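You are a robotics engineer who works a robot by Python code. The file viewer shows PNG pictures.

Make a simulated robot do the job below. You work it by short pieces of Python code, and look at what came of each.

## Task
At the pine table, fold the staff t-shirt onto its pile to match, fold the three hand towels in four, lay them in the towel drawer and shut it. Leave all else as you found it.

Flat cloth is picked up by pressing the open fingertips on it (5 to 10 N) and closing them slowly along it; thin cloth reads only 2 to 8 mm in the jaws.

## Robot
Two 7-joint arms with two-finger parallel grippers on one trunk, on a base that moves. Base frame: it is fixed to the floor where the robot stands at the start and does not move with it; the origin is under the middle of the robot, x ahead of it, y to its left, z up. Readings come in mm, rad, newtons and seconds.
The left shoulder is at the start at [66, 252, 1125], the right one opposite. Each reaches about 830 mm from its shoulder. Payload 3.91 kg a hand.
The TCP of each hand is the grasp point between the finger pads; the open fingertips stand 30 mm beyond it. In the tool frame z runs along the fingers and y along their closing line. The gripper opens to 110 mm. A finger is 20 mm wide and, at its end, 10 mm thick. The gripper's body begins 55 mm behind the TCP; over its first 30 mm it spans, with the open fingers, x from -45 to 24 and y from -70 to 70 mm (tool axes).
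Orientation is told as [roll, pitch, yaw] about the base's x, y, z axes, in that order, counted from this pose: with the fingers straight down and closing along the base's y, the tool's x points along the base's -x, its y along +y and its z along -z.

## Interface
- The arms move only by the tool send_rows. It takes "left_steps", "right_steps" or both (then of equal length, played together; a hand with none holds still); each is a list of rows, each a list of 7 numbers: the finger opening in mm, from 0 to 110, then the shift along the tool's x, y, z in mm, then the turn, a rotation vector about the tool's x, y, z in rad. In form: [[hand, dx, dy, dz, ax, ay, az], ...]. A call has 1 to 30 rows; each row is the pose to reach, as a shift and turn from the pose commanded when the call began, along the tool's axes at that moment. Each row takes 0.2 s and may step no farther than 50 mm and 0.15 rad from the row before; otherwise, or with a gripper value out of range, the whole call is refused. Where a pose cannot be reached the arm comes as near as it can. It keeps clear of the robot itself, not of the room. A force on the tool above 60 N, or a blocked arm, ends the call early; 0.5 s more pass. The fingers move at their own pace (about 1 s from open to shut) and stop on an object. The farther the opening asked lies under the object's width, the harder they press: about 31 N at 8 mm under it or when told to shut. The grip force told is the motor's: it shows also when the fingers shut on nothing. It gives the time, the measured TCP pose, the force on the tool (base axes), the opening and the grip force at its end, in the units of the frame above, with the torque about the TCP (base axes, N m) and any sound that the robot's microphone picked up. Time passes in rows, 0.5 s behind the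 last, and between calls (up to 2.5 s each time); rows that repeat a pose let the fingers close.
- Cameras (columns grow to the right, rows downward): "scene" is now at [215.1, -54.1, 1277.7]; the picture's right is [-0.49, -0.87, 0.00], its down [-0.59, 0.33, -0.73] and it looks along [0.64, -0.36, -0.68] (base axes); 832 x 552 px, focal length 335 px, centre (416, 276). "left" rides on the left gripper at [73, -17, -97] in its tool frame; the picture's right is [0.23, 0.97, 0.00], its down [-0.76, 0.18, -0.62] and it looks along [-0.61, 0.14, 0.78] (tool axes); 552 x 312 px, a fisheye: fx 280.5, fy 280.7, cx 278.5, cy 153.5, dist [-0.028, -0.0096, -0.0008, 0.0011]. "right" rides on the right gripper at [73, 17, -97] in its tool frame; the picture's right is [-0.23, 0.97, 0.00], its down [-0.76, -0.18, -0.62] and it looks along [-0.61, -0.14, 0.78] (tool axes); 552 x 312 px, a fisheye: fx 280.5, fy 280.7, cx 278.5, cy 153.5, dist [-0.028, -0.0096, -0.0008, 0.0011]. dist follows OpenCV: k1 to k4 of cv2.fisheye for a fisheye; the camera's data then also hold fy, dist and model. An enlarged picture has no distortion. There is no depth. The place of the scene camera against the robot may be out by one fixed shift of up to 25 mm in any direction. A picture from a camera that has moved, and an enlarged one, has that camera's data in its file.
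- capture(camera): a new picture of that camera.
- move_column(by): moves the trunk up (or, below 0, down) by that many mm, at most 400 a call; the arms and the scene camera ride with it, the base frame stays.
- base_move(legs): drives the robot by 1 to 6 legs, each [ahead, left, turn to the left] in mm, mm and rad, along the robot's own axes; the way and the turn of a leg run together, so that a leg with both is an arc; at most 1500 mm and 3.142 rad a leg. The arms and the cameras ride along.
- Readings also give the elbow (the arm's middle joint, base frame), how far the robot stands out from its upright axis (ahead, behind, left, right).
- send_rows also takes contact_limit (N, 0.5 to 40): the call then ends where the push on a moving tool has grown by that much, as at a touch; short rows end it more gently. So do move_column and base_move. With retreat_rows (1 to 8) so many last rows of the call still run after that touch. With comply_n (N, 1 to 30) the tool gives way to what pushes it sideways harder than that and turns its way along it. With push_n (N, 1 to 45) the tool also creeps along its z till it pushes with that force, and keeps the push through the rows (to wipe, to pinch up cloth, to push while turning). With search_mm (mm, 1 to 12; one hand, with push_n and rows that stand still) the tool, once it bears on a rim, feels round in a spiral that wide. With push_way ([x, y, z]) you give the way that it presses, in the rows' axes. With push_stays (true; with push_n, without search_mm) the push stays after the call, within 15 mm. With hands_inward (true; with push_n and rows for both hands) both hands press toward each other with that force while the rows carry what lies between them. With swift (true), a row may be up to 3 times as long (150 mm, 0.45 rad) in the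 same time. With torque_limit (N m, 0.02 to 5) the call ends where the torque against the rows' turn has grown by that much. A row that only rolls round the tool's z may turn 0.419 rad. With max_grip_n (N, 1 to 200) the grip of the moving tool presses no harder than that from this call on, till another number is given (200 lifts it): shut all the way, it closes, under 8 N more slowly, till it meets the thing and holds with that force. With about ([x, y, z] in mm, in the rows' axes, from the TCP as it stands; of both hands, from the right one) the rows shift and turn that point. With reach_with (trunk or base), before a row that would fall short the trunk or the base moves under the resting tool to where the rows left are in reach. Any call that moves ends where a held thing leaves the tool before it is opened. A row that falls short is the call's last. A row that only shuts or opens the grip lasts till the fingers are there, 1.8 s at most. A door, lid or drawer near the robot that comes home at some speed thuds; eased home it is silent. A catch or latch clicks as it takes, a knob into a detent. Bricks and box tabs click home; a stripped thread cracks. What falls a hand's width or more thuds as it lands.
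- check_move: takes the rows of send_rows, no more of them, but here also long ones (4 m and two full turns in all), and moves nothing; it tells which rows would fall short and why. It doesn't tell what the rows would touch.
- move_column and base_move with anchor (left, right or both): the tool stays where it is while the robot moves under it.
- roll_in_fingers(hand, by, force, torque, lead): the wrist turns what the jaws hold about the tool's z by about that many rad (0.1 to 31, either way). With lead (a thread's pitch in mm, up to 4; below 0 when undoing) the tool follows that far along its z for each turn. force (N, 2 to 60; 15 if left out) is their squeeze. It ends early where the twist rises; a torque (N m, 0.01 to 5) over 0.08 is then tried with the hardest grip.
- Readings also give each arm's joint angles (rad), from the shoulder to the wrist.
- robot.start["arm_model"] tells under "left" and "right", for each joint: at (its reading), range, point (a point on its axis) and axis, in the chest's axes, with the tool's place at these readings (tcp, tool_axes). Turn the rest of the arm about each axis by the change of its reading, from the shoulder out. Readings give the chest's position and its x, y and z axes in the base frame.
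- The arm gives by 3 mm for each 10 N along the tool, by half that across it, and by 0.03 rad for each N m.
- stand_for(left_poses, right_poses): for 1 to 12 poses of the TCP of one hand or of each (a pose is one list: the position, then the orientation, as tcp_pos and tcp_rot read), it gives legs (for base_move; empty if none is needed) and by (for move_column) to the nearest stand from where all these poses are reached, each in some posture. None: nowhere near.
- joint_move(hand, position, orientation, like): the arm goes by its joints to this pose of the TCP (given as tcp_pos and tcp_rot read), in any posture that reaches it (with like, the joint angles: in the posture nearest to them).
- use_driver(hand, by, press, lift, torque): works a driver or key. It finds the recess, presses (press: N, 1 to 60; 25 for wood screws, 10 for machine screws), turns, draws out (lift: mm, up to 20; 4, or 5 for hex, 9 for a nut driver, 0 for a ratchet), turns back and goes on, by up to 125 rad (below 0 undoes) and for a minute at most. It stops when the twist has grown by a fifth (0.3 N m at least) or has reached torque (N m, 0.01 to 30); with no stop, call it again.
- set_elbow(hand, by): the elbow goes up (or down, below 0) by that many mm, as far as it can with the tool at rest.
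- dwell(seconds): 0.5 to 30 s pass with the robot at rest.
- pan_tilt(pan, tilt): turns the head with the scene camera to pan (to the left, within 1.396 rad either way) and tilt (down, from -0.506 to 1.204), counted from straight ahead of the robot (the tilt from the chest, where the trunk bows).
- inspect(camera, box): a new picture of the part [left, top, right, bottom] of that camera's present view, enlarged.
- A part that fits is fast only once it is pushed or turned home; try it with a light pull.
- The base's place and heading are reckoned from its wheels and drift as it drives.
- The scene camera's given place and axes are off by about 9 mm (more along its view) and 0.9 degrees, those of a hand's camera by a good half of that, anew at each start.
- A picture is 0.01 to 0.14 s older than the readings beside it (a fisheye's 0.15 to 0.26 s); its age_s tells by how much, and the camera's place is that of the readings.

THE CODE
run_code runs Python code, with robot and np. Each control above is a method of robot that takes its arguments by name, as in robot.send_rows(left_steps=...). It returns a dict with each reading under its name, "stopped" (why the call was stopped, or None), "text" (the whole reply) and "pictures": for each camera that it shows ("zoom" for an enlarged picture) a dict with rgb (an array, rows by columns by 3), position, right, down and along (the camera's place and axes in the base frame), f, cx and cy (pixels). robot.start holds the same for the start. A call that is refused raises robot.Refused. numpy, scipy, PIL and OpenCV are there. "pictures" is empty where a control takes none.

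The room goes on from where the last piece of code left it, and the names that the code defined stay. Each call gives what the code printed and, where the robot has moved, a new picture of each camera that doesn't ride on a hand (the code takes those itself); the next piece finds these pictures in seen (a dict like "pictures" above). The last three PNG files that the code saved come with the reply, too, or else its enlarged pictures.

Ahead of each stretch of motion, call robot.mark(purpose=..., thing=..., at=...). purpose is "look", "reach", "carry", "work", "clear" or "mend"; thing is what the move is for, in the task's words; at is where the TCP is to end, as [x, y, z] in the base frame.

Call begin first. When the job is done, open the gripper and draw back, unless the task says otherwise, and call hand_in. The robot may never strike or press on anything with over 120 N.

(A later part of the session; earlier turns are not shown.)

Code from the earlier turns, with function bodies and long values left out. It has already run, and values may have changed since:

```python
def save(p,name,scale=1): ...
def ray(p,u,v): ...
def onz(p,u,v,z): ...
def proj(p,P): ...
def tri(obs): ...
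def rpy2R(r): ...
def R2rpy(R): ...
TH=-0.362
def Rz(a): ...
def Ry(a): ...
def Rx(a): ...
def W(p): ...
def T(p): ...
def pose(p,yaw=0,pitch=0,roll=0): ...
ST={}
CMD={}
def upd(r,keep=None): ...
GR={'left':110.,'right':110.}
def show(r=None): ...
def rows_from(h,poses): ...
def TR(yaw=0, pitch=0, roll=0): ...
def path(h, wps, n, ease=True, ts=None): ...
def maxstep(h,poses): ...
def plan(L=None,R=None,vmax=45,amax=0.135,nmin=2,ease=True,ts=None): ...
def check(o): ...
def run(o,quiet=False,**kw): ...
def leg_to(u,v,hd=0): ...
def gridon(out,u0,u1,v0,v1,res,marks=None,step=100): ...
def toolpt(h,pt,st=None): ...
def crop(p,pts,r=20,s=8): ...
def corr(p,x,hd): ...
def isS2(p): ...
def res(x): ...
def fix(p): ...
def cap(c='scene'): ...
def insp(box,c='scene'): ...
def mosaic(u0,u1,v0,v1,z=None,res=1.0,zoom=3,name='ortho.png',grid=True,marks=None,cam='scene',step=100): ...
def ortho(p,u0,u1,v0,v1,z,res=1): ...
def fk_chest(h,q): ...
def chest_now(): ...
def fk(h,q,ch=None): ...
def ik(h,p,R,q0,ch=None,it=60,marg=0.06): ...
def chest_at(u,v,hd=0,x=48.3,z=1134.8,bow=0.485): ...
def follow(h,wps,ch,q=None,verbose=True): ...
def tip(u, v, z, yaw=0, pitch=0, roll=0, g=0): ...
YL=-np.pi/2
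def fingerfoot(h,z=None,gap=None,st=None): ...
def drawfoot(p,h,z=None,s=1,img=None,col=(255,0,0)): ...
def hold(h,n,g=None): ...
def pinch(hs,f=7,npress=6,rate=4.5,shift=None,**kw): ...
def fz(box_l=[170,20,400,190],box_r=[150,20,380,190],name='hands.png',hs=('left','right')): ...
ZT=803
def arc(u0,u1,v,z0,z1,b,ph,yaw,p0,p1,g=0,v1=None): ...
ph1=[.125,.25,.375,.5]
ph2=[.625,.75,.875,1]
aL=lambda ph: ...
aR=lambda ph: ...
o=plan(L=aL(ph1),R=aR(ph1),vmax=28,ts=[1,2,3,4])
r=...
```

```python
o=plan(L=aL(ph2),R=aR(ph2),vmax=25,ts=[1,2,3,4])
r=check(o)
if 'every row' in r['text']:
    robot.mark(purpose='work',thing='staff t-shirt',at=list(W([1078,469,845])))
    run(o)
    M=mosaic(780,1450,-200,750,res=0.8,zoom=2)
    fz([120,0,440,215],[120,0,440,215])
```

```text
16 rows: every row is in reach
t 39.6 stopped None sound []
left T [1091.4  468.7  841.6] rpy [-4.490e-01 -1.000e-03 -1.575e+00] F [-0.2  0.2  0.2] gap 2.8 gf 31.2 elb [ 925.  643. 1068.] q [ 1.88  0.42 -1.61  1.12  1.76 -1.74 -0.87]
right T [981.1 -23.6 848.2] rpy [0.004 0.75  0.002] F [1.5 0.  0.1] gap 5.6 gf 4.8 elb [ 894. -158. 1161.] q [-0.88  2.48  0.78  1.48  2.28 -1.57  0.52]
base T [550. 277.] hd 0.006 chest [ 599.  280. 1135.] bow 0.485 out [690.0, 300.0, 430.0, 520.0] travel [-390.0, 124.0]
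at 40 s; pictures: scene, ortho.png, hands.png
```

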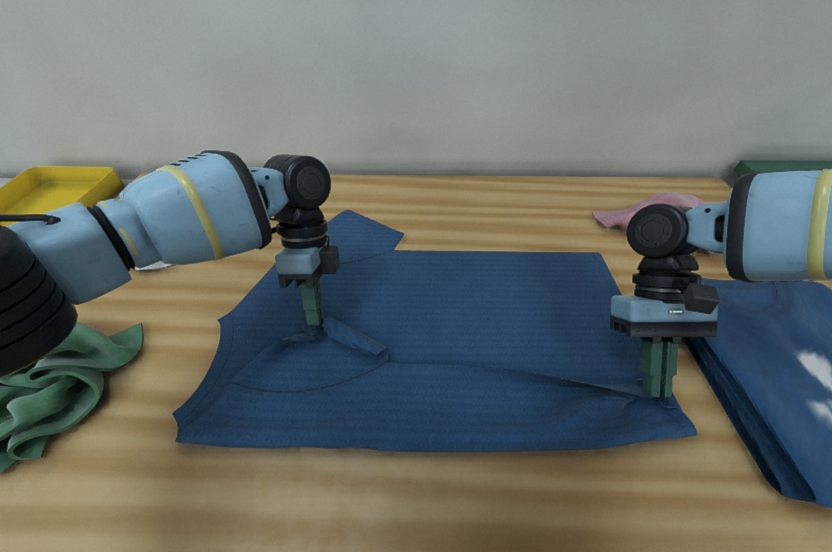

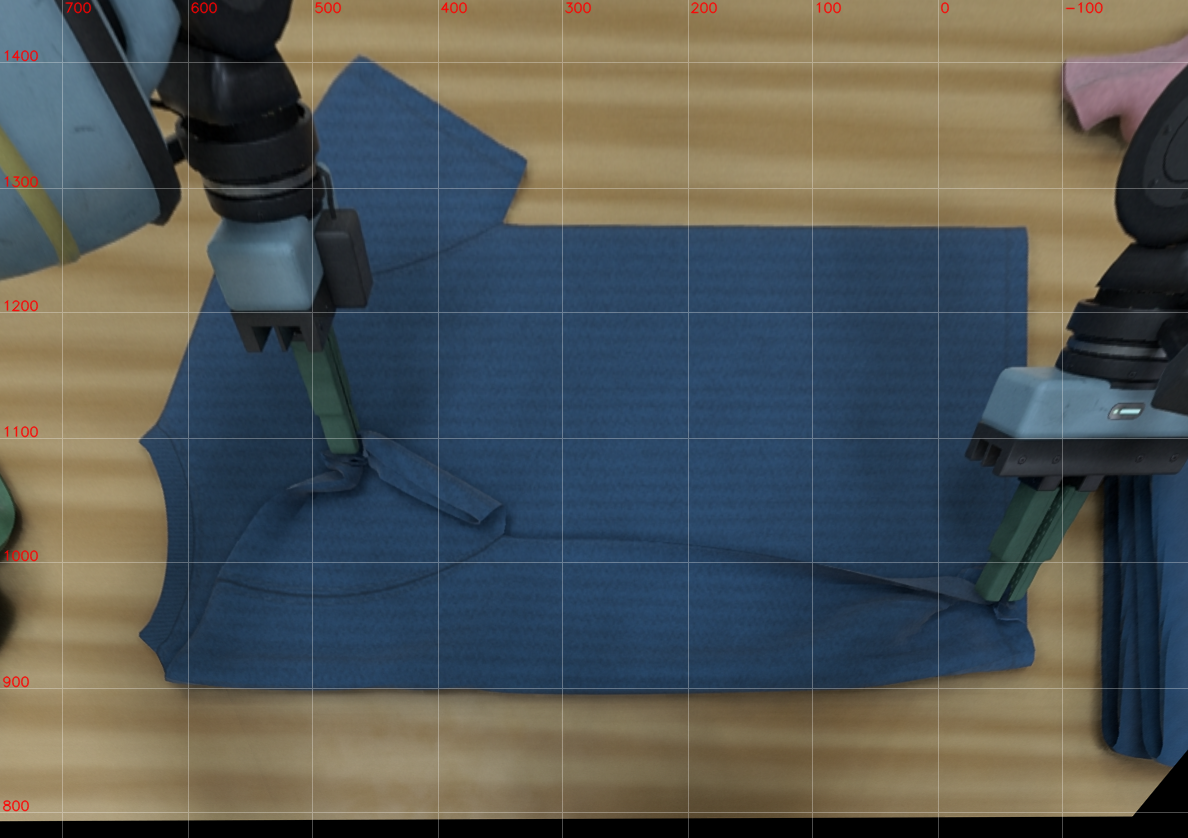

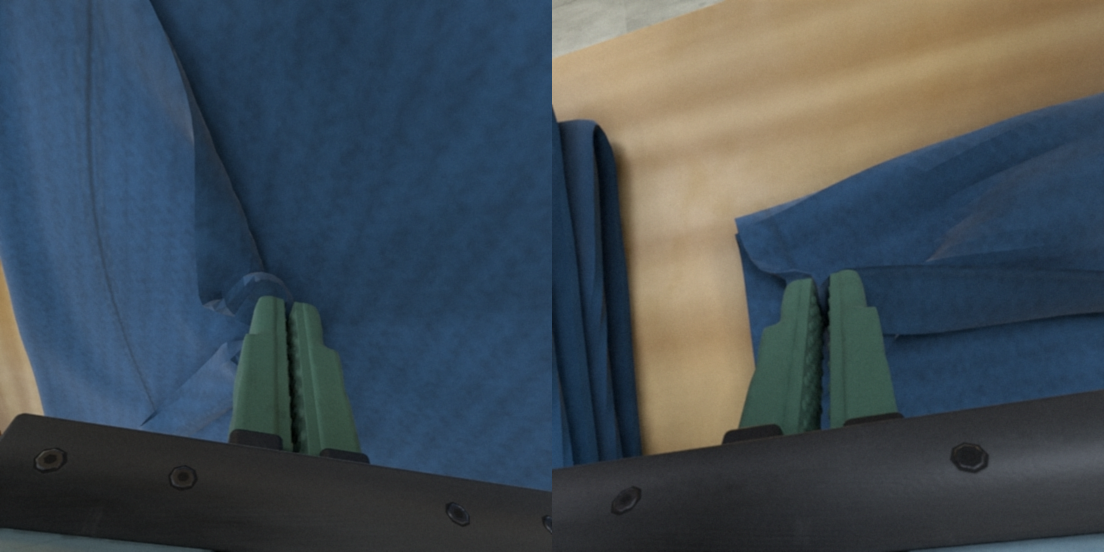

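```python
o=plan(L=[tip(1064,469,812,YL,0.45,g=0)],R=[tip(940,-24,816,0,0.75,g=0)],vmax=8)
for h in o: o[h]+= [(o[h][-1][0],o[h][-1][1],g) for g in (16,30,34)]
robot.mark(purpose='work',thing='staff t-shirt',at=list(o['left'][-1][0]))
run(o)
o=plan(L=[tip(1078,469,835,YL,0.4,g=34),tip(1100,490,900,YL,0,g=32)],R=[tip(965,-24,840,0,0.65,g=34),tip(1040,-40,900,0.3,0,g=32)],vmax=30)
r=check(o)
robot.mark(purpose='clear',thing='staff t-shirt',at=list(o['left'][-1][0]))
run(o)
M=mosaic(780,1450,-200,750,res=0.8,zoom=2)
```

```text
t 56.0 stopped None sound []
left T [1077.   469.   839.2] rpy [-4.490e-01 -1.000e-03 -1.575e+00] F [-0.1  0.1  0.3] gap 33.6 gf 0.1 elb [ 920.  655. 1066.] q [ 1.87  0.46 -1.61  1.21  1.76 -1.73 -0.82]
right T [960.4 -23.9 838.6] rpy [0.003 0.748 0.001] F [ 1.4 -0.2  0.1] gap 34.4 gf 0.0 elb [ 887. -168. 1161.] q [-0.87  2.44  0.76  1.56  2.26 -1.52  0.56]
base T [550. 277.] hd 0.006 chest [ 599.  280. 1135.] bow 0.485 out [670.0, 300.0, 440.0, 530.0] travel [-390.0, 124.0]
8 rows: every row is in reach
t 58.1 stopped None sound []
left T [1100.   490.1  929.8] rpy [ 0.     0.002 -1.568] F [-0.3  0.1  0.2] gap 33.6 gf 0.1 elb [ 892.  719. 1120.] q [ 2.03  0.67 -1.56  1.61  1.55 -1.58 -0.64]
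right T [1040.8  -39.7  930. ] rpy [-0.003  0.002  0.299] F [-0.1 -0.  -0.2] gap 31.2 gf 0.0 elb [ 816. -223. 1225.] q [-0.52  2.22  0.8   1.88  1.81 -1.2   0.48]
base T [550. 277.] hd 0.006 chest [ 599.  280. 1135.] bow 0.485 out [610.0, 300.0, 500.0, 580.0] travel [-390.0, 124.0]
at 58 s; pictures: scene, ortho.png
```

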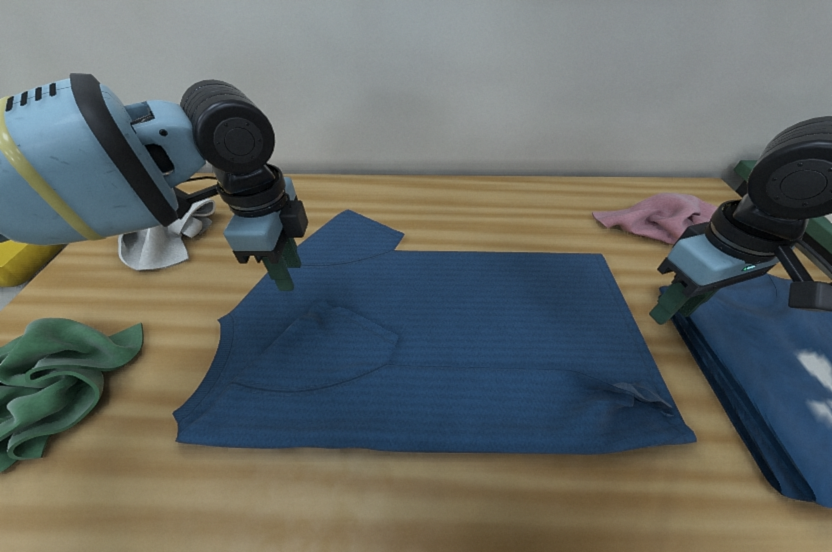

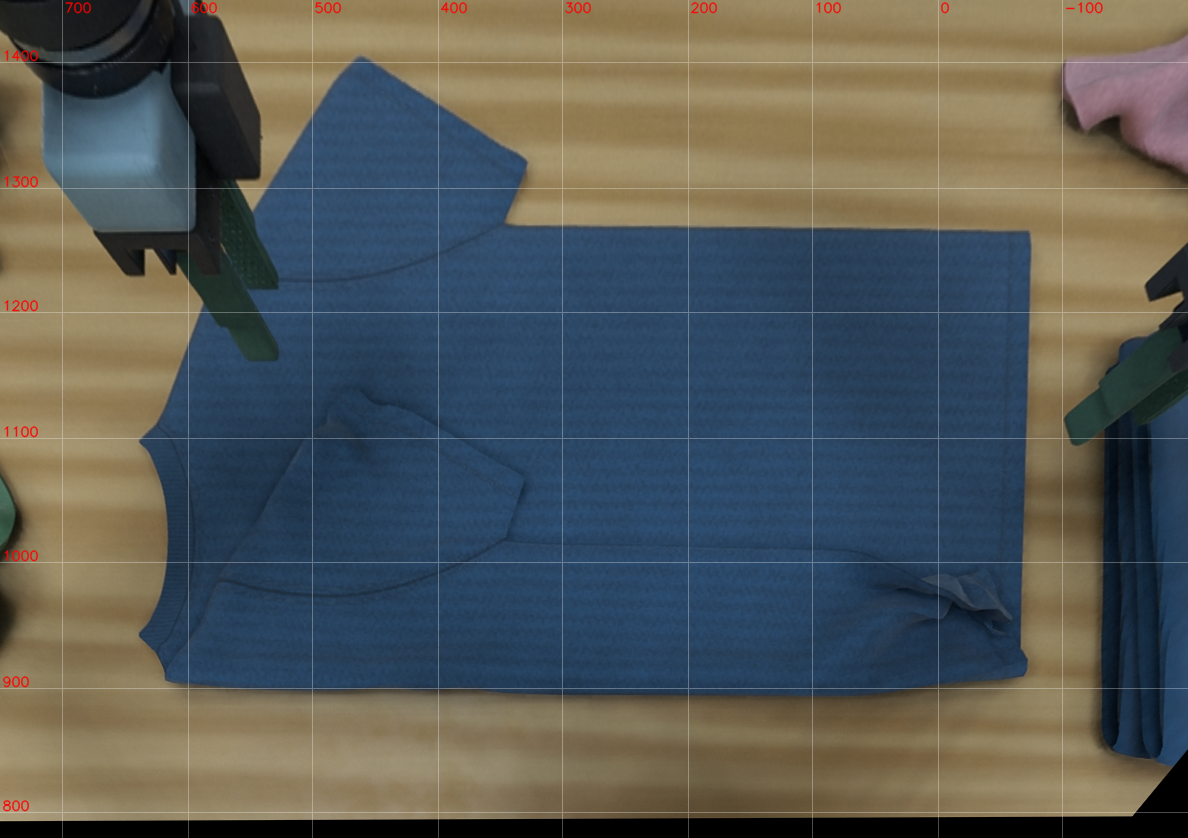

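```python
p=insp([570,350,710,450]);save(p,'a.png')
Rc=cap('right');save(Rc,'b.png',2)
```

```text
at 58 s; pictures: a.png, b.png
```

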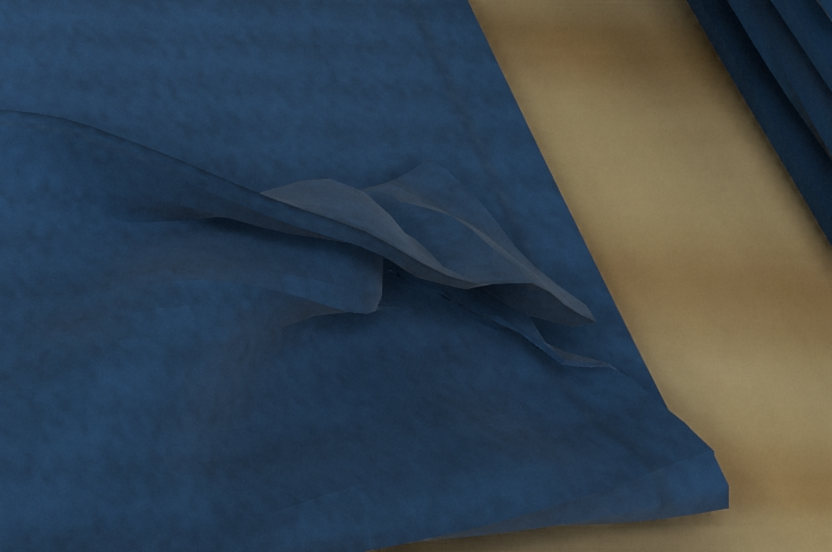

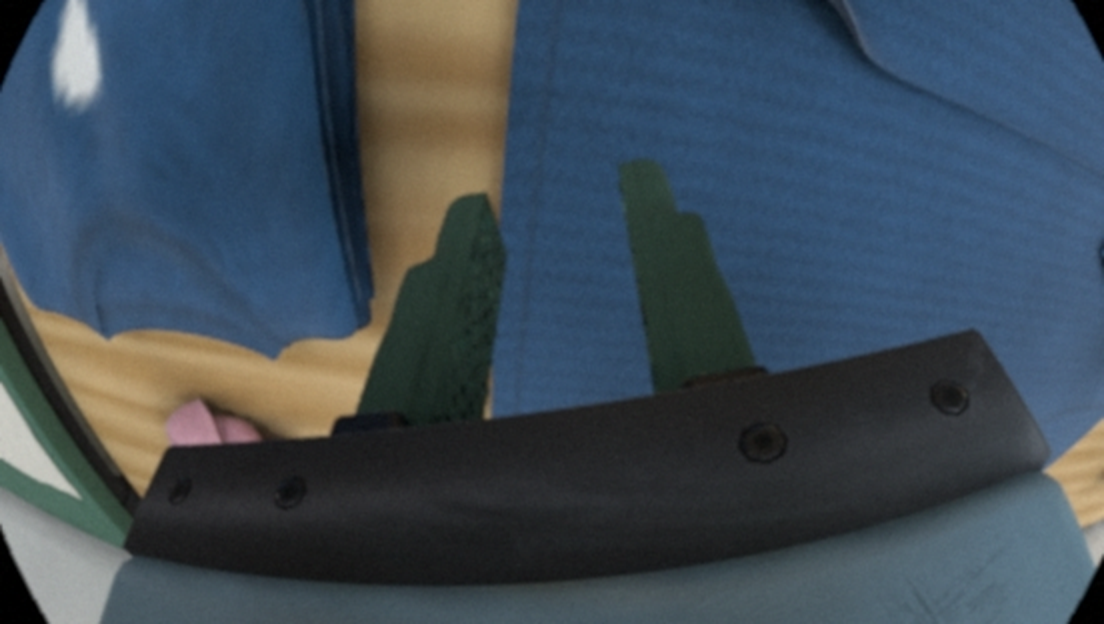

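```python
o=plan(R=[tip(945,-20,862,0.1,0.2,g=18),tip(925,-20,830,0,0.25,g=16),tip(942,-20,813,0,0.3,g=16),tip(985,-27,812,0,0.3,g=16),tip(1025,-36,812,0,0.3,g=16),tip(1075,-45,880,0.4,0.1,g=28)],vmax=24)
r=check(o)
robot.mark(purpose='mend',thing='staff t-shirt',at=list(o['right'][-1][0]))
run(o)
p=insp([570,330,720,450]);save(p,'a.png')
```

```text
24 rows: every row is in reach
t 63.2 stopped None sound []
left T [1099.8  489.8  929.6] rpy [-0.002  0.002 -1.568] F [-0.1  0.1  0.2] gap 33.6 gf 0.0 elb [ 893.  718. 1120.] q [ 2.03  0.67 -1.56  1.61  1.55 -1.58 -0.64]
right T [1077.6  -45.5  910.2] rpy [0.035 0.089 0.402] F [-0.1  0.3  0. ] gap 27.2 gf 0.1 elb [ 850. -198. 1207.] q [-0.66  2.32  0.87  1.63  1.91 -1.26  0.24]
base T [550. 277.] hd 0.006 chest [ 599.  280. 1135.] bow 0.484 out [610.0, 300.0, 500.0, 560.0] travel [-390.0, 124.0]
at 63 s; pictures: scene, a.png
```

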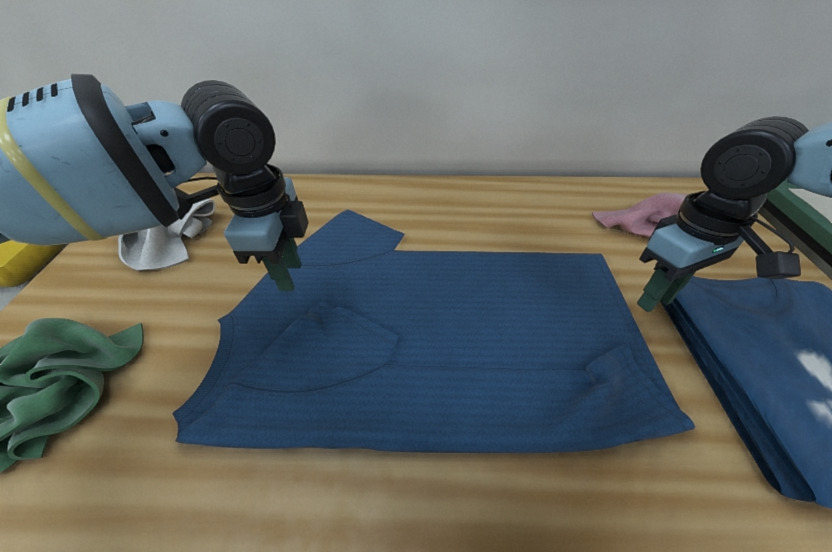

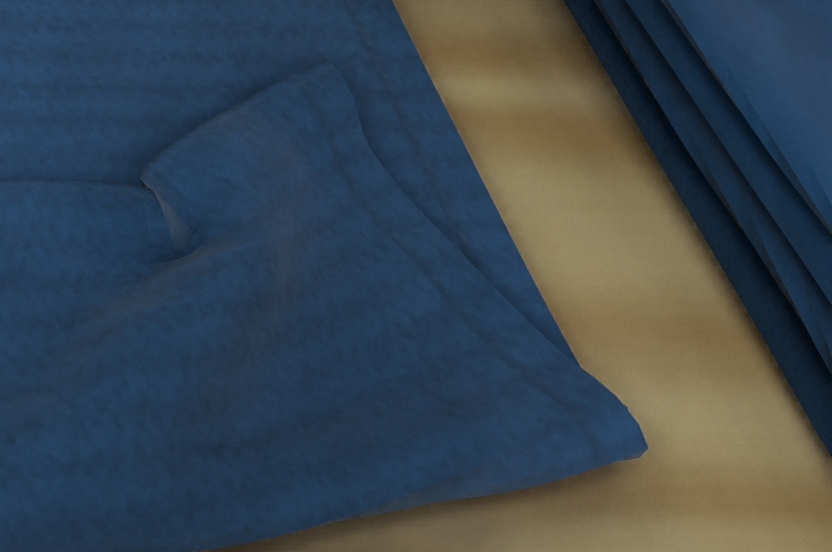

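```python
robot.mark(purpose='reach',thing='staff t-shirt',at=list(W([1371,455,860])))
r=upd(robot.base_move(legs=[leg_to(690,262)]));show(r)
YR=np.pi/2
o=plan(L=[tip(1330,460,870,YL,g=32),tip(1369,455,820,YL,g=32)],R=[tip(1235,-58,862,YR*0.75,g=28),tip(1242,-58,820,YR,g=28)],vmax=30)
r=check(o)
if 'every row' in r['text'] and not ST['stopped']:
    run(o)
    ims=[]
    for box,h in(([1420,1320,510,400],'left'),([1290,1190,0,-110],'right')):
        c=proj(cap(),toolpt(h,[0,0,30]))[0]
        p=insp([c[0]-50,c[1]-35,c[0]+50,c[1]+35]);a=drawfoot(p,h,None,1,col=(255,255,0));a=drawfoot(p,h,ZT,1,a);ims.append(a[:,16:816])
    im2=[]
    for h in('left','right'):
        p=cap(h);a=drawfoot(p,h,None,3,col=(255,255,0));a=drawfoot(p,h,ZT,3,a);im2.append(a[:620,450:1250])
    save(np.vstack([np.hstack(im2),np.hstack(ims)]),'chk.png')
```

```text
t 65.0 stopped None sound []
left T [1240.8  469.8  929.8] rpy [-0.002  0.002 -1.578] F [ 0.5 -0.1  0.2] gap 33.6 gf 0.0 elb [1036.  699. 1120.] q [ 2.03  0.67 -1.56  1.61  1.55 -1.58 -0.64]
right T [1214.5  -64.8  910.6] rpy [0.035 0.089 0.392] F [-0.1  0.1  0. ] gap 27.2 gf 0.2 elb [ 986. -216. 1207.] q [-0.66  2.32  0.87  1.62  1.92 -1.26  0.24]
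base T [688. 263.] hd 0.0 chest [ 738.  265. 1135.] bow 0.484 out [610.0, 300.0, 500.0, 560.0] travel [-390.0, 125.0]
12 rows: every row is in reach
t 67.9 stopped None sound []
left T [1369.2  455.2  850.2] rpy [-0.003  0.005 -1.57 ] F [0.2 0.1 0.4] gap 33.6 gf 0.0 elb [1084.  564. 1078.] q [ 1.91  0.23 -1.54  0.69  1.48 -1.46 -1.11]
right T [1242.4  -57.8  849.1] rpy [ 2.000e-03 -1.000e-03  1.571e+00] F [-0.1  0.3  0.1] gap 27.2 gf 0.1 elb [1006. -205. 1171.] q [-0.84  2.36  0.92  1.55  1.78 -1.11 -0.91]
base T [689. 263.] hd 0.0 chest [ 739.  264. 1135.] bow 0.485 out [740.0, 300.0, 360.0, 550.0] travel [-390.0, 125.0]
at 68 s; pictures: scene, chk.png
```

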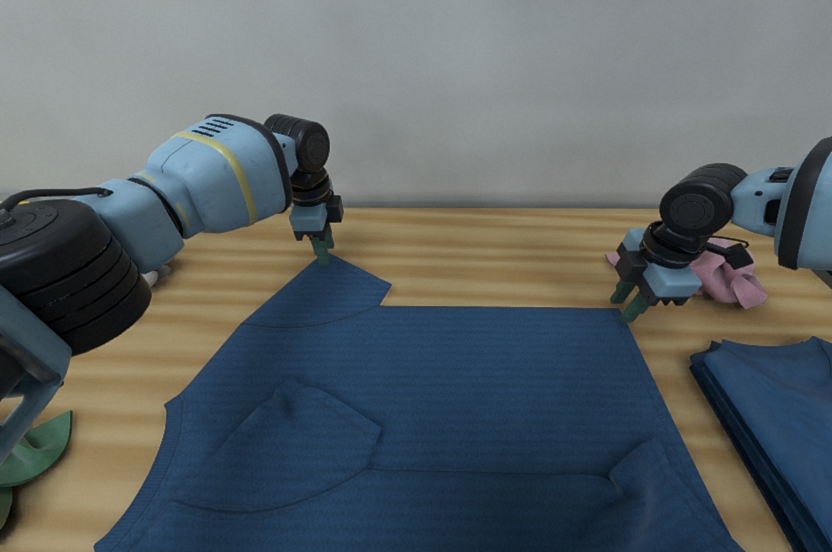

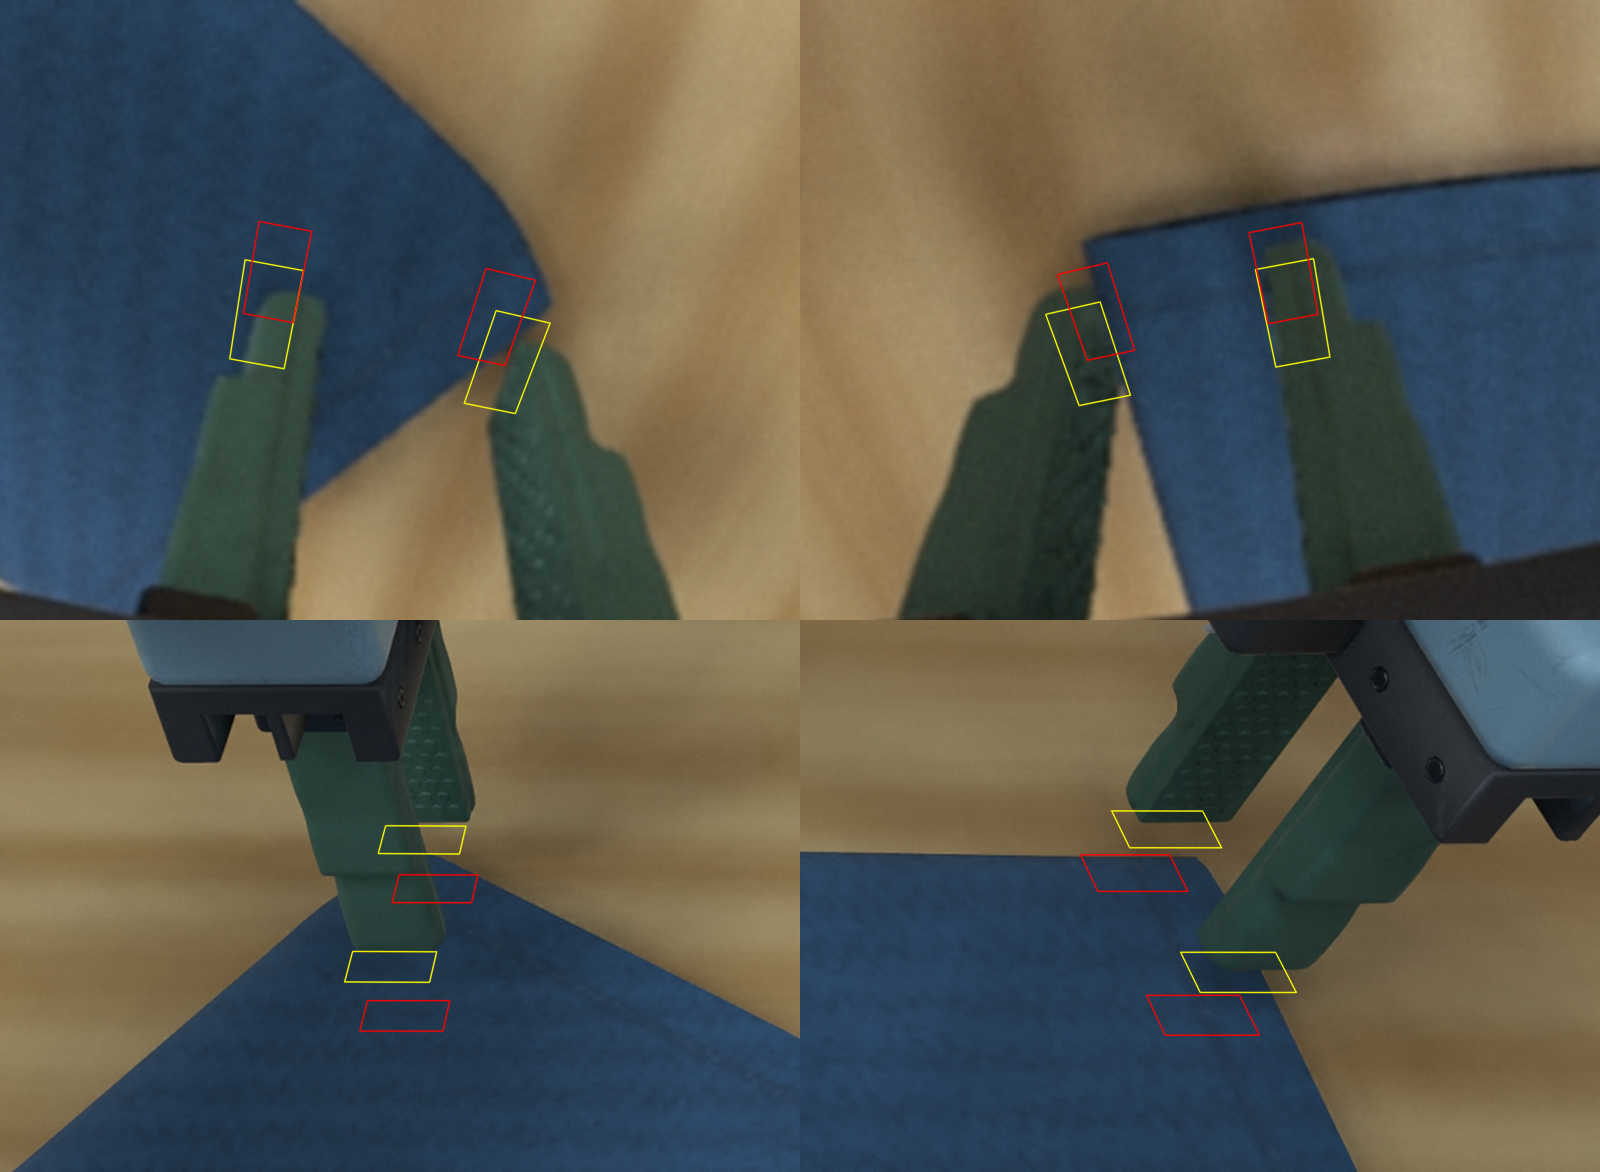

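```python
def pinch(hs,f=7,npress=4,rate=4.0,shift=None,**kw):
    n=int(np.ceil((max(GR[h] for h in hs)-12.5)/rate));o={}
    for h in hs:
        gs=[GR[h]]*npress+list(np.linspace(GR[h],12.5,n+1)[1:])+[0,0]
        o[h]=hold(h,0,gs)
        if shift and h in shift:
            d=Rz(TH)@np.array(shift[h],float)
            o[h]=[(p+d*(1-g/GR[h]),R,g) for p,R,g in o[h]]
    return run(o,push_n=f,**kw)
robot.mark(purpose='reach',thing='staff t-shirt',at=list(W([1363,459,830])))
o=plan(L=[tip(1363,459,808,YL,g=32),tip(1363,459,801,YL,g=32)],R=[tip(1235,-57,811,YR,g=28),tip(1235,-57,804,YR,g=28)],vmax=8)
run(o,contact_limit=5)
r=pinch(['left','right'],shift={'left':[-14,0,0],'right':[-12,0,0]})
fz()
```

```text
t 69.4 stopped None sound []
left T [1363.4  458.9  831.3] rpy [-0.003  0.005 -1.57 ] F [0.2 0.2 0.8] gap 30.8 gf 0.6 elb [1081.  571. 1068.] q [ 1.87  0.26 -1.54  0.73  1.46 -1.44 -1.09]
right T [1235.5  -57.6  834.1] rpy [4.00e-03 1.00e-03 1.57e+00] F [-0.4  0.3  1. ] gap 27.2 gf 0.0 elb [1005. -208. 1162.] q [-0.87  2.35  0.93  1.57  1.74 -1.09 -0.88]
base T [689. 263.] hd 0.0 chest [ 738.  264. 1135.] bow 0.484 out [730.0, 300.0, 370.0, 550.0] travel [-390.0, 125.0]
t 71.9 stopped None sound []
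left T [1350.8  458.8  829.9] rpy [ 0.004 -0.002 -1.575] F [ 1.8 -0.3  6.3] gap 1.6 gf 31.4 elb [1076.  592. 1065.] q [ 1.86  0.32 -1.54  0.87  1.45 -1.43 -1.02]
right T [1224.8  -56.2  833.2] rpy [-0.003  0.     1.571] F [2.2 0.3 8.6] gap 4.0 gf 8.3 elb [1000. -214. 1163.] q [-0.86  2.33  0.92  1.62  1.72 -1.08 -0.85]
base T [689. 263.] hd 0.0 chest [ 738.  265. 1135.] bow 0.483 out [720.0, 300.0, 400.0, 560.0] travel [-390.0, 125.0]
at 73 s; pictures: scene, hands.png
```

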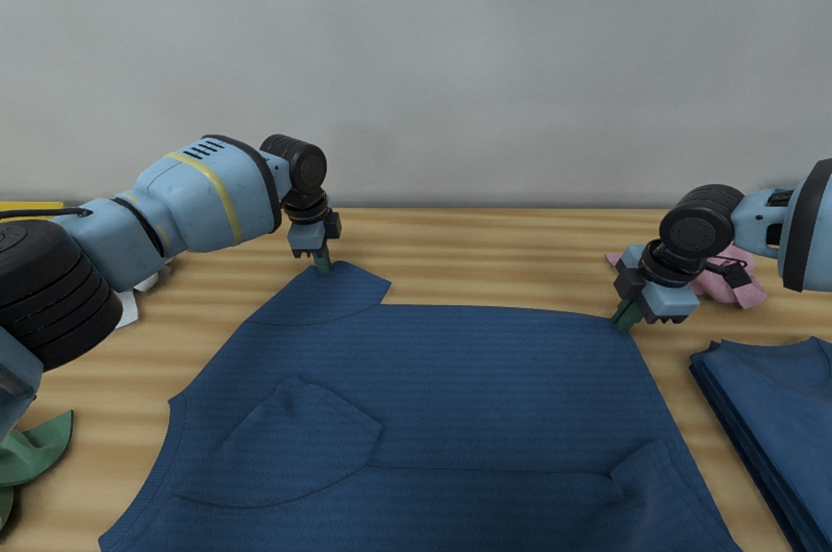

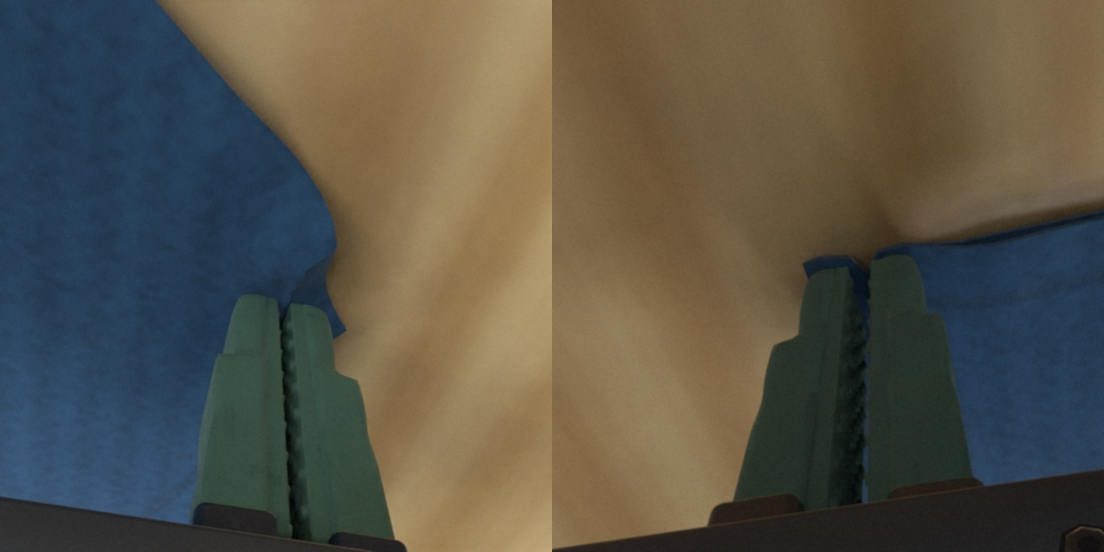

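```python
aL=lambda ph:arc(1351,1005,459,803,816,125,ph,YL,0,-0.5)
aR=lambda ph:arc(1225,1135,-56,805,815,34,ph,YR,0,-0.55)
print(follow('left',aL(ph2),chest_at(585,230),verbose=False),follow('right',aR(ph2),chest_at(585,230),verbose=False))
o=plan(L=aL(ph1),R=aR(ph1),vmax=26,ts=[1,2,3,4])
r=check(o)
if 'every row' in r['text']:
    robot.mark(purpose='work',thing='staff t-shirt',at=list(W([1005,459,845])))
    r=run(o)
    if not r['stopped']:
        r=upd(robot.base_move(legs=[leg_to(585,230)],anchor='both'));show(r)
```

```text
[0, 0, 0, 0] [0, 0, 0, 0]
14 rows: every row is in reach
t 75.9 stopped None sound []
left T [1169.6  458.4  960.4] rpy [ 0.244  0.002 -1.566] F [ 0.1 -0.3  0. ] gap 1.6 gf 30.5 elb [1003.  741. 1123.] q [ 2.04  0.83 -1.48  2.1   1.36 -1.57 -0.31]
right T [1170.9  -56.8  869.8] rpy [-2.720e-01  1.000e-03  1.572e+00] F [-0.2  0.5  0.1] gap 4.0 gf 7.4 elb [ 932. -266. 1179.] q [-0.68  2.09  0.84  2.08  1.3  -1.   -0.5 ]
base T [689. 263.] hd 0.0 chest [ 739.  264. 1134.] bow 0.486 out [520.0, 300.0, 540.0, 610.0] travel [-390.0, 125.0]
t 79.2 stopped None sound []
left T [1169.3  460.3  960.9] rpy [ 0.244  0.003 -1.566] F [ 0.1 -0.2  0.2] gap 1.6 gf 31.0 elb [ 918.  689. 1124.] q [ 2.05  0.74 -1.49  1.68  1.37 -1.5  -0.63]
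right T [1170.9  -55.   869.9] rpy [-0.274  0.     1.573] F [-0.4  0.2  0.2] gap 4.0 gf 7.6 elb [ 902. -235. 1179.] q [-0.8   2.37  0.94  1.67  1.51 -0.95 -0.65]
base T [587. 237.] hd 0.0 chest [ 635.  233. 1134.] bow 0.486 out [620.0, 300.0, 520.0, 550.0] travel [-388.0, 126.0]
at 80 s; pictures: scene
```

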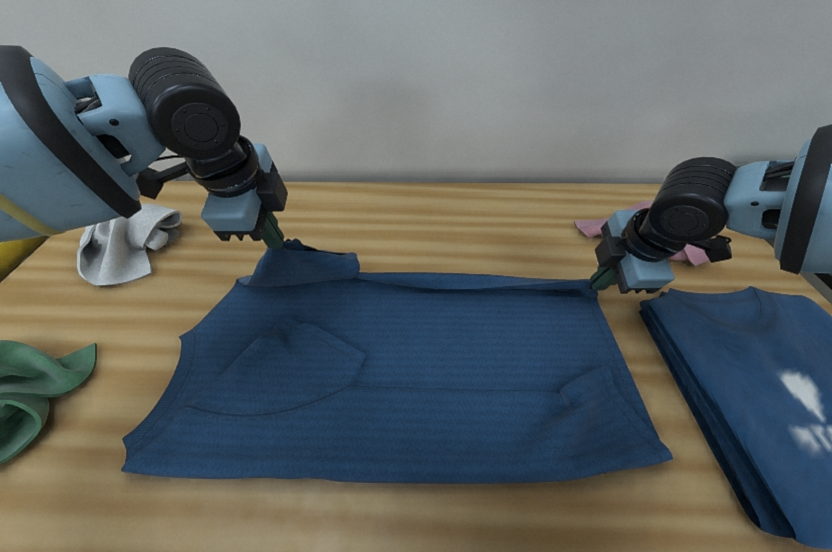

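```python
aL=lambda ph:arc(1351,1012,459,803,816,125,ph,YL,0,-0.5)
o=plan(L=aL(ph2),R=aR(ph2),vmax=25,ts=[1,2,3,4])
r=check(o)
if 'every row' in r['text']:
    run(o)
    M=mosaic(780,1350,-200,750,res=0.8,zoom=2)
    fz([120,0,440,215],[120,0,440,215])
```

```text
14 rows: every row is in reach
t 86.0 stopped None sound []
left T [998.  458.7 841.9] rpy [ 0.496  0.003 -1.572] F [0.3 0.  0.3] gap 1.6 gf 31.0 elb [ 838.  755. 1058.] q [ 1.74  1.03 -1.68  2.43  0.67 -1.4  -0.07]
right T [1119.4  -55.7  840.9] rpy [-0.546  0.002  1.57 ] F [-0.3  0.2  1. ] gap 4.0 gf 7.4 elb [ 867. -274. 1157.] q [-0.84  2.2   0.87  2.03  0.84 -0.88 -0.13]
base T [587. 237.] hd 0.0 chest [ 635.  233. 1133.] bow 0.488 out [560.0, 300.0, 590.0, 590.0] travel [-388.0, 126.0]
at 87 s; pictures: scene, ortho.png, hands.png
```

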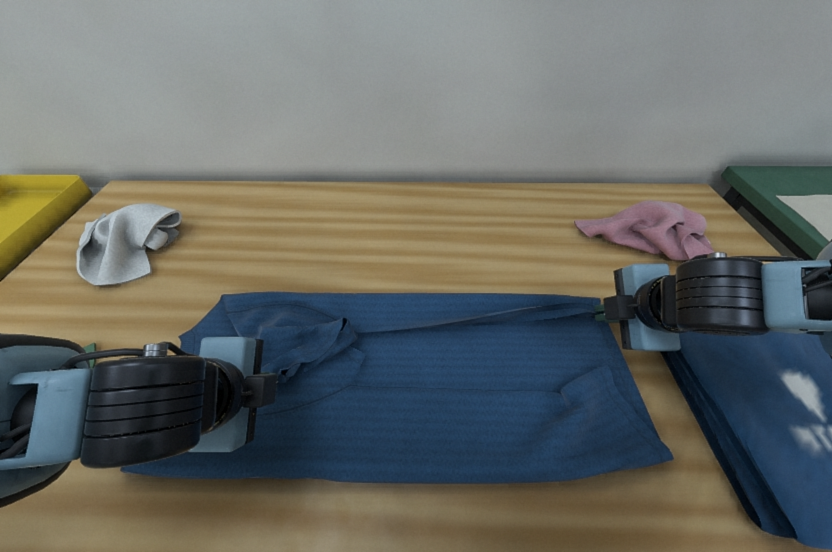

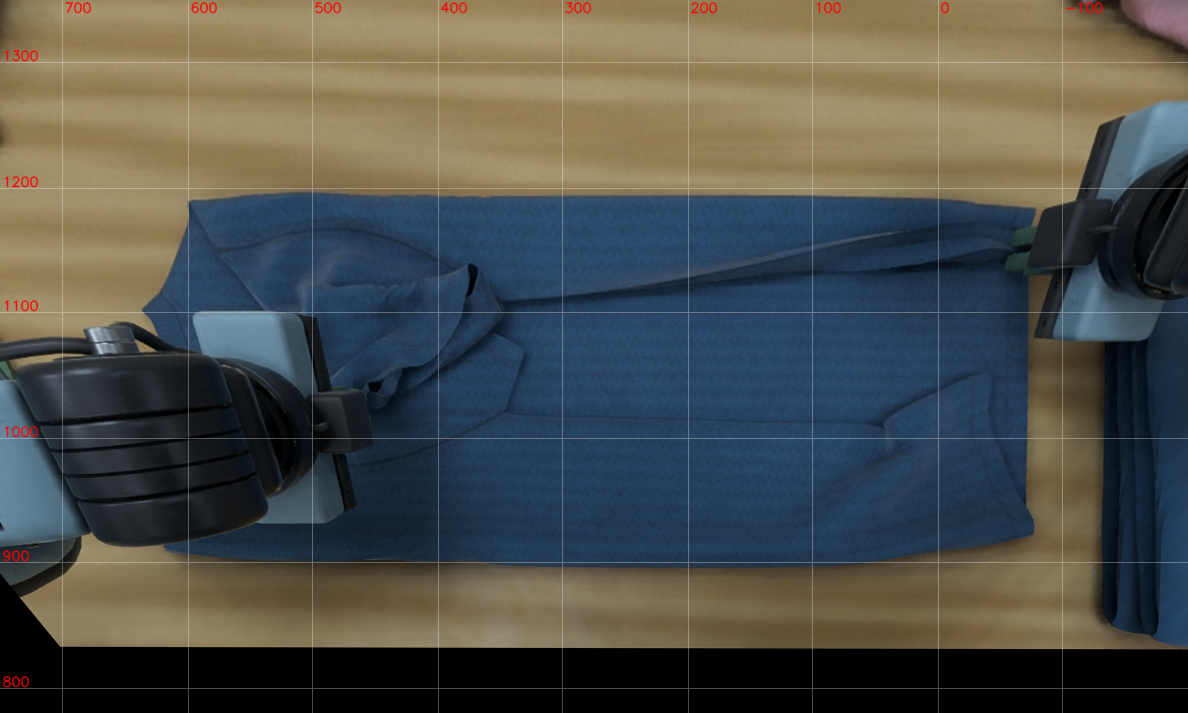

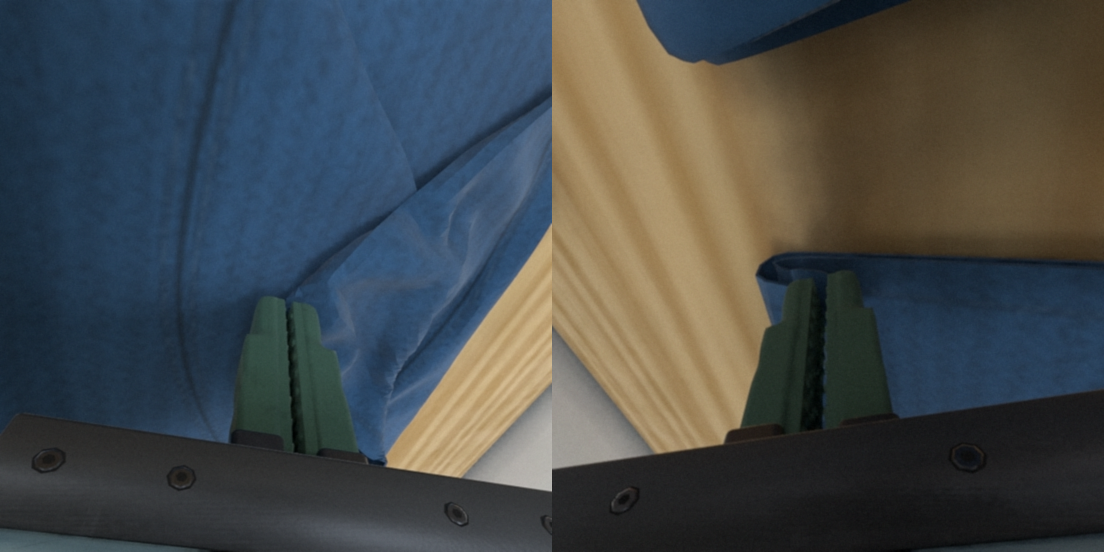

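```python
o=plan(L=[tip(974,459,817,YL,-0.35,g=0)],R=[tip(1119,-56,815,YR,-0.55,g=0)],vmax=10)
r=check(o)
if 'every row' in r['text']:
    run(o)
    M=mosaic(780,1350,-200,750,z=808,res=0.8,zoom=2)
```

```text
5 rows: every row is in reach
t 88.1 stopped None sound []
left T [963.7 458.6 845. ] rpy [ 0.352  0.    -1.572] F [ 0.5 -0.2  0.3] gap 1.6 gf 31.3 elb [ 836.  758. 1067.] q [ 1.77  1.04 -1.68  2.48  0.84 -1.43 -0.07]
right T [1102.7  -55.5  841. ] rpy [-0.545  0.003  1.57 ] F [-0.3  0.2  0.5] gap 4.0 gf 7.2 elb [ 860. -280. 1157.] q [-0.83  2.18  0.86  2.09  0.8  -0.91 -0.1 ]
base T [587. 237.] hd 0.0 chest [ 635.  233. 1134.] bow 0.486 out [540.0, 300.0, 590.0, 590.0] travel [-388.0, 126.0]
at 89 s; pictures: scene, ortho.png
```

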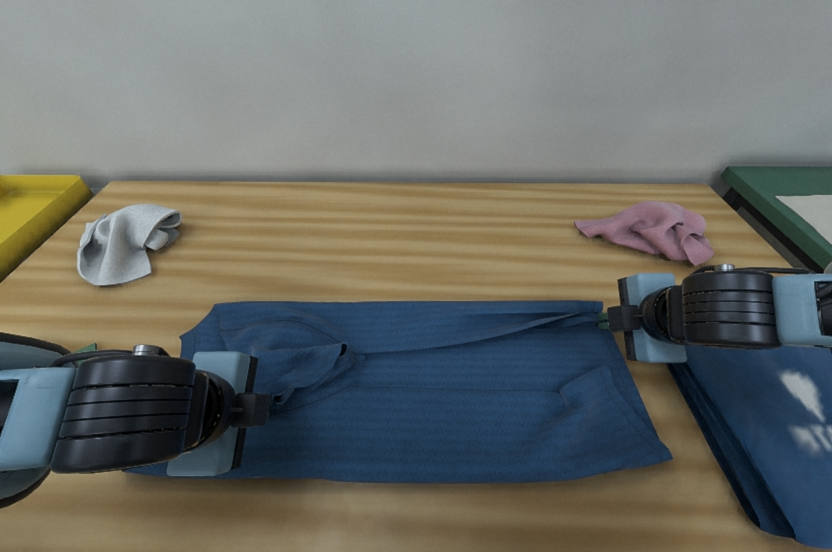

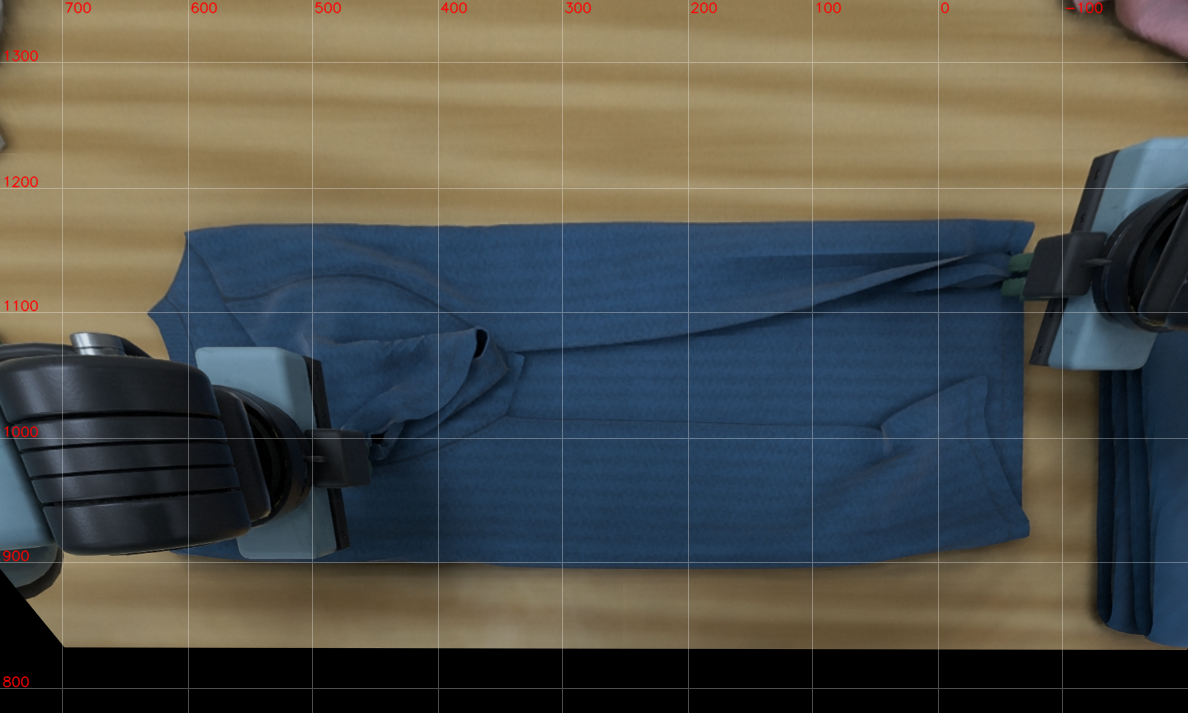

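```python
o={h:hold(h,0,[18,32]) for h in('left','right')}
o2=plan(L=[tip(958,459,826,YL,-0.28,g=32),tip(950,440,900,YL,-0.05,g=32)],R=[tip(1092,-56,820,YR,-0.5,g=32),tip(1060,-70,900,YR*0.7,-0.1,g=34)],vmax=25,ts=[1,3])
for h in o:o[h]+=[(p,R,32) for p,R,g in o2[h]]
r=check(o)
if 'every row' in r['text']:
    robot.mark(purpose='clear',thing='staff t-shirt',at=list(o['left'][-1][0]))
    run(o)
    M=mosaic(780,1350,-200,750,z=808,res=0.8,zoom=2)
```

```text
11 rows: every row is in reach
t 91.7 stopped None sound []
left T [948.2 440.2 930.6] rpy [ 0.051 -0.002 -1.568] F [ 0.1 -0.1  0. ] gap 31.6 gf 0.0 elb [ 867.  741. 1111.] q [ 1.98  0.96 -1.51  2.4   1.5  -1.59 -0.14]
right T [1057.1  -69.7  930.2] rpy [-0.086 -0.044  1.104] F [-0.3  0.3  0. ] gap 32.0 gf 0.1 elb [ 837. -287. 1203.] q [-0.59  2.13  0.95  2.03  1.64 -1.23 -0.15]
base T [587. 237.] hd 0.0 chest [ 635.  233. 1134.] bow 0.486 out [520.0, 300.0, 570.0, 600.0] travel [-388.0, 126.0]
at 92 s; pictures: scene, ortho.png
```

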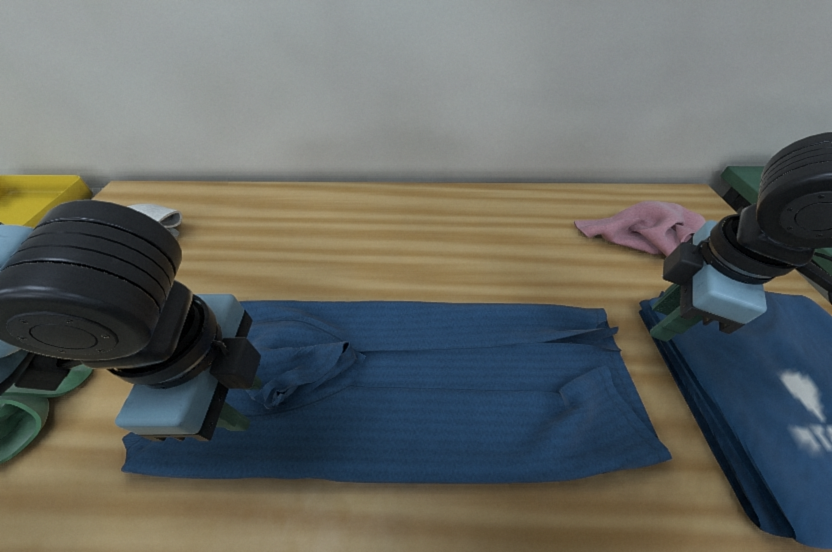

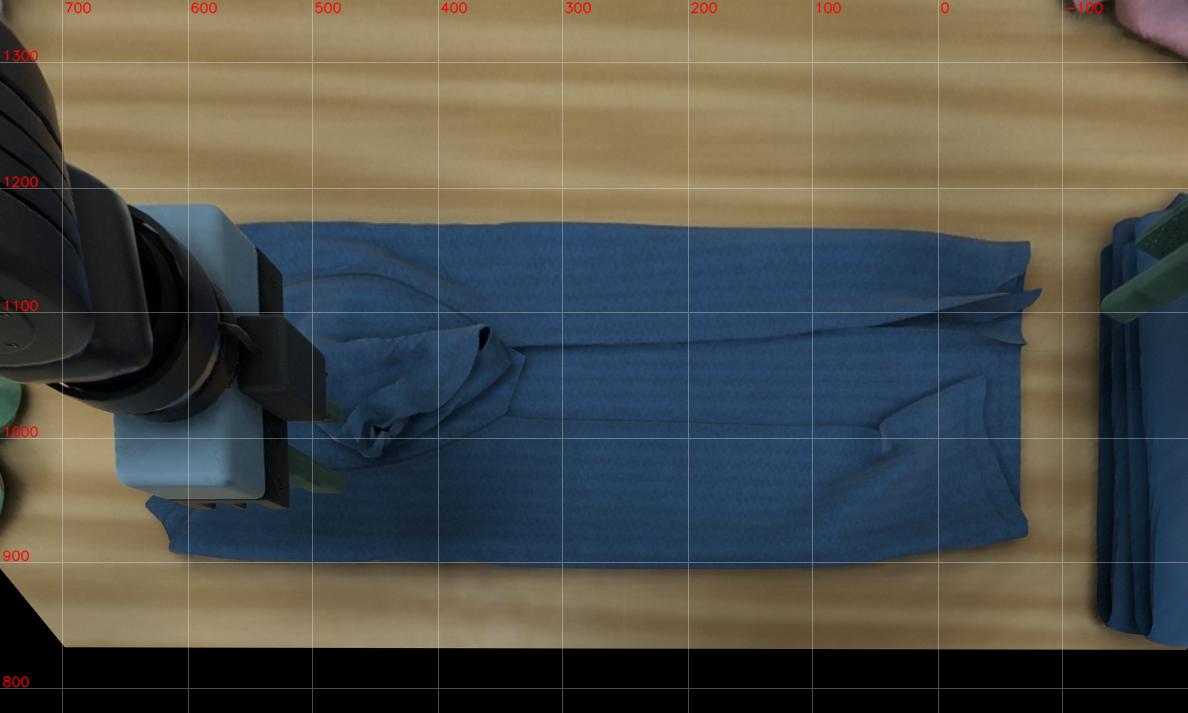

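```python
p=insp([220,310,390,430]);save(p,'a.png')
p2=insp([530,290,680,390]);save(p2,'c.png')
Lc=cap('left');save(Lc,'b.png',2)
```

```text
at 92 s; pictures: a.png, c.png, b.png
```

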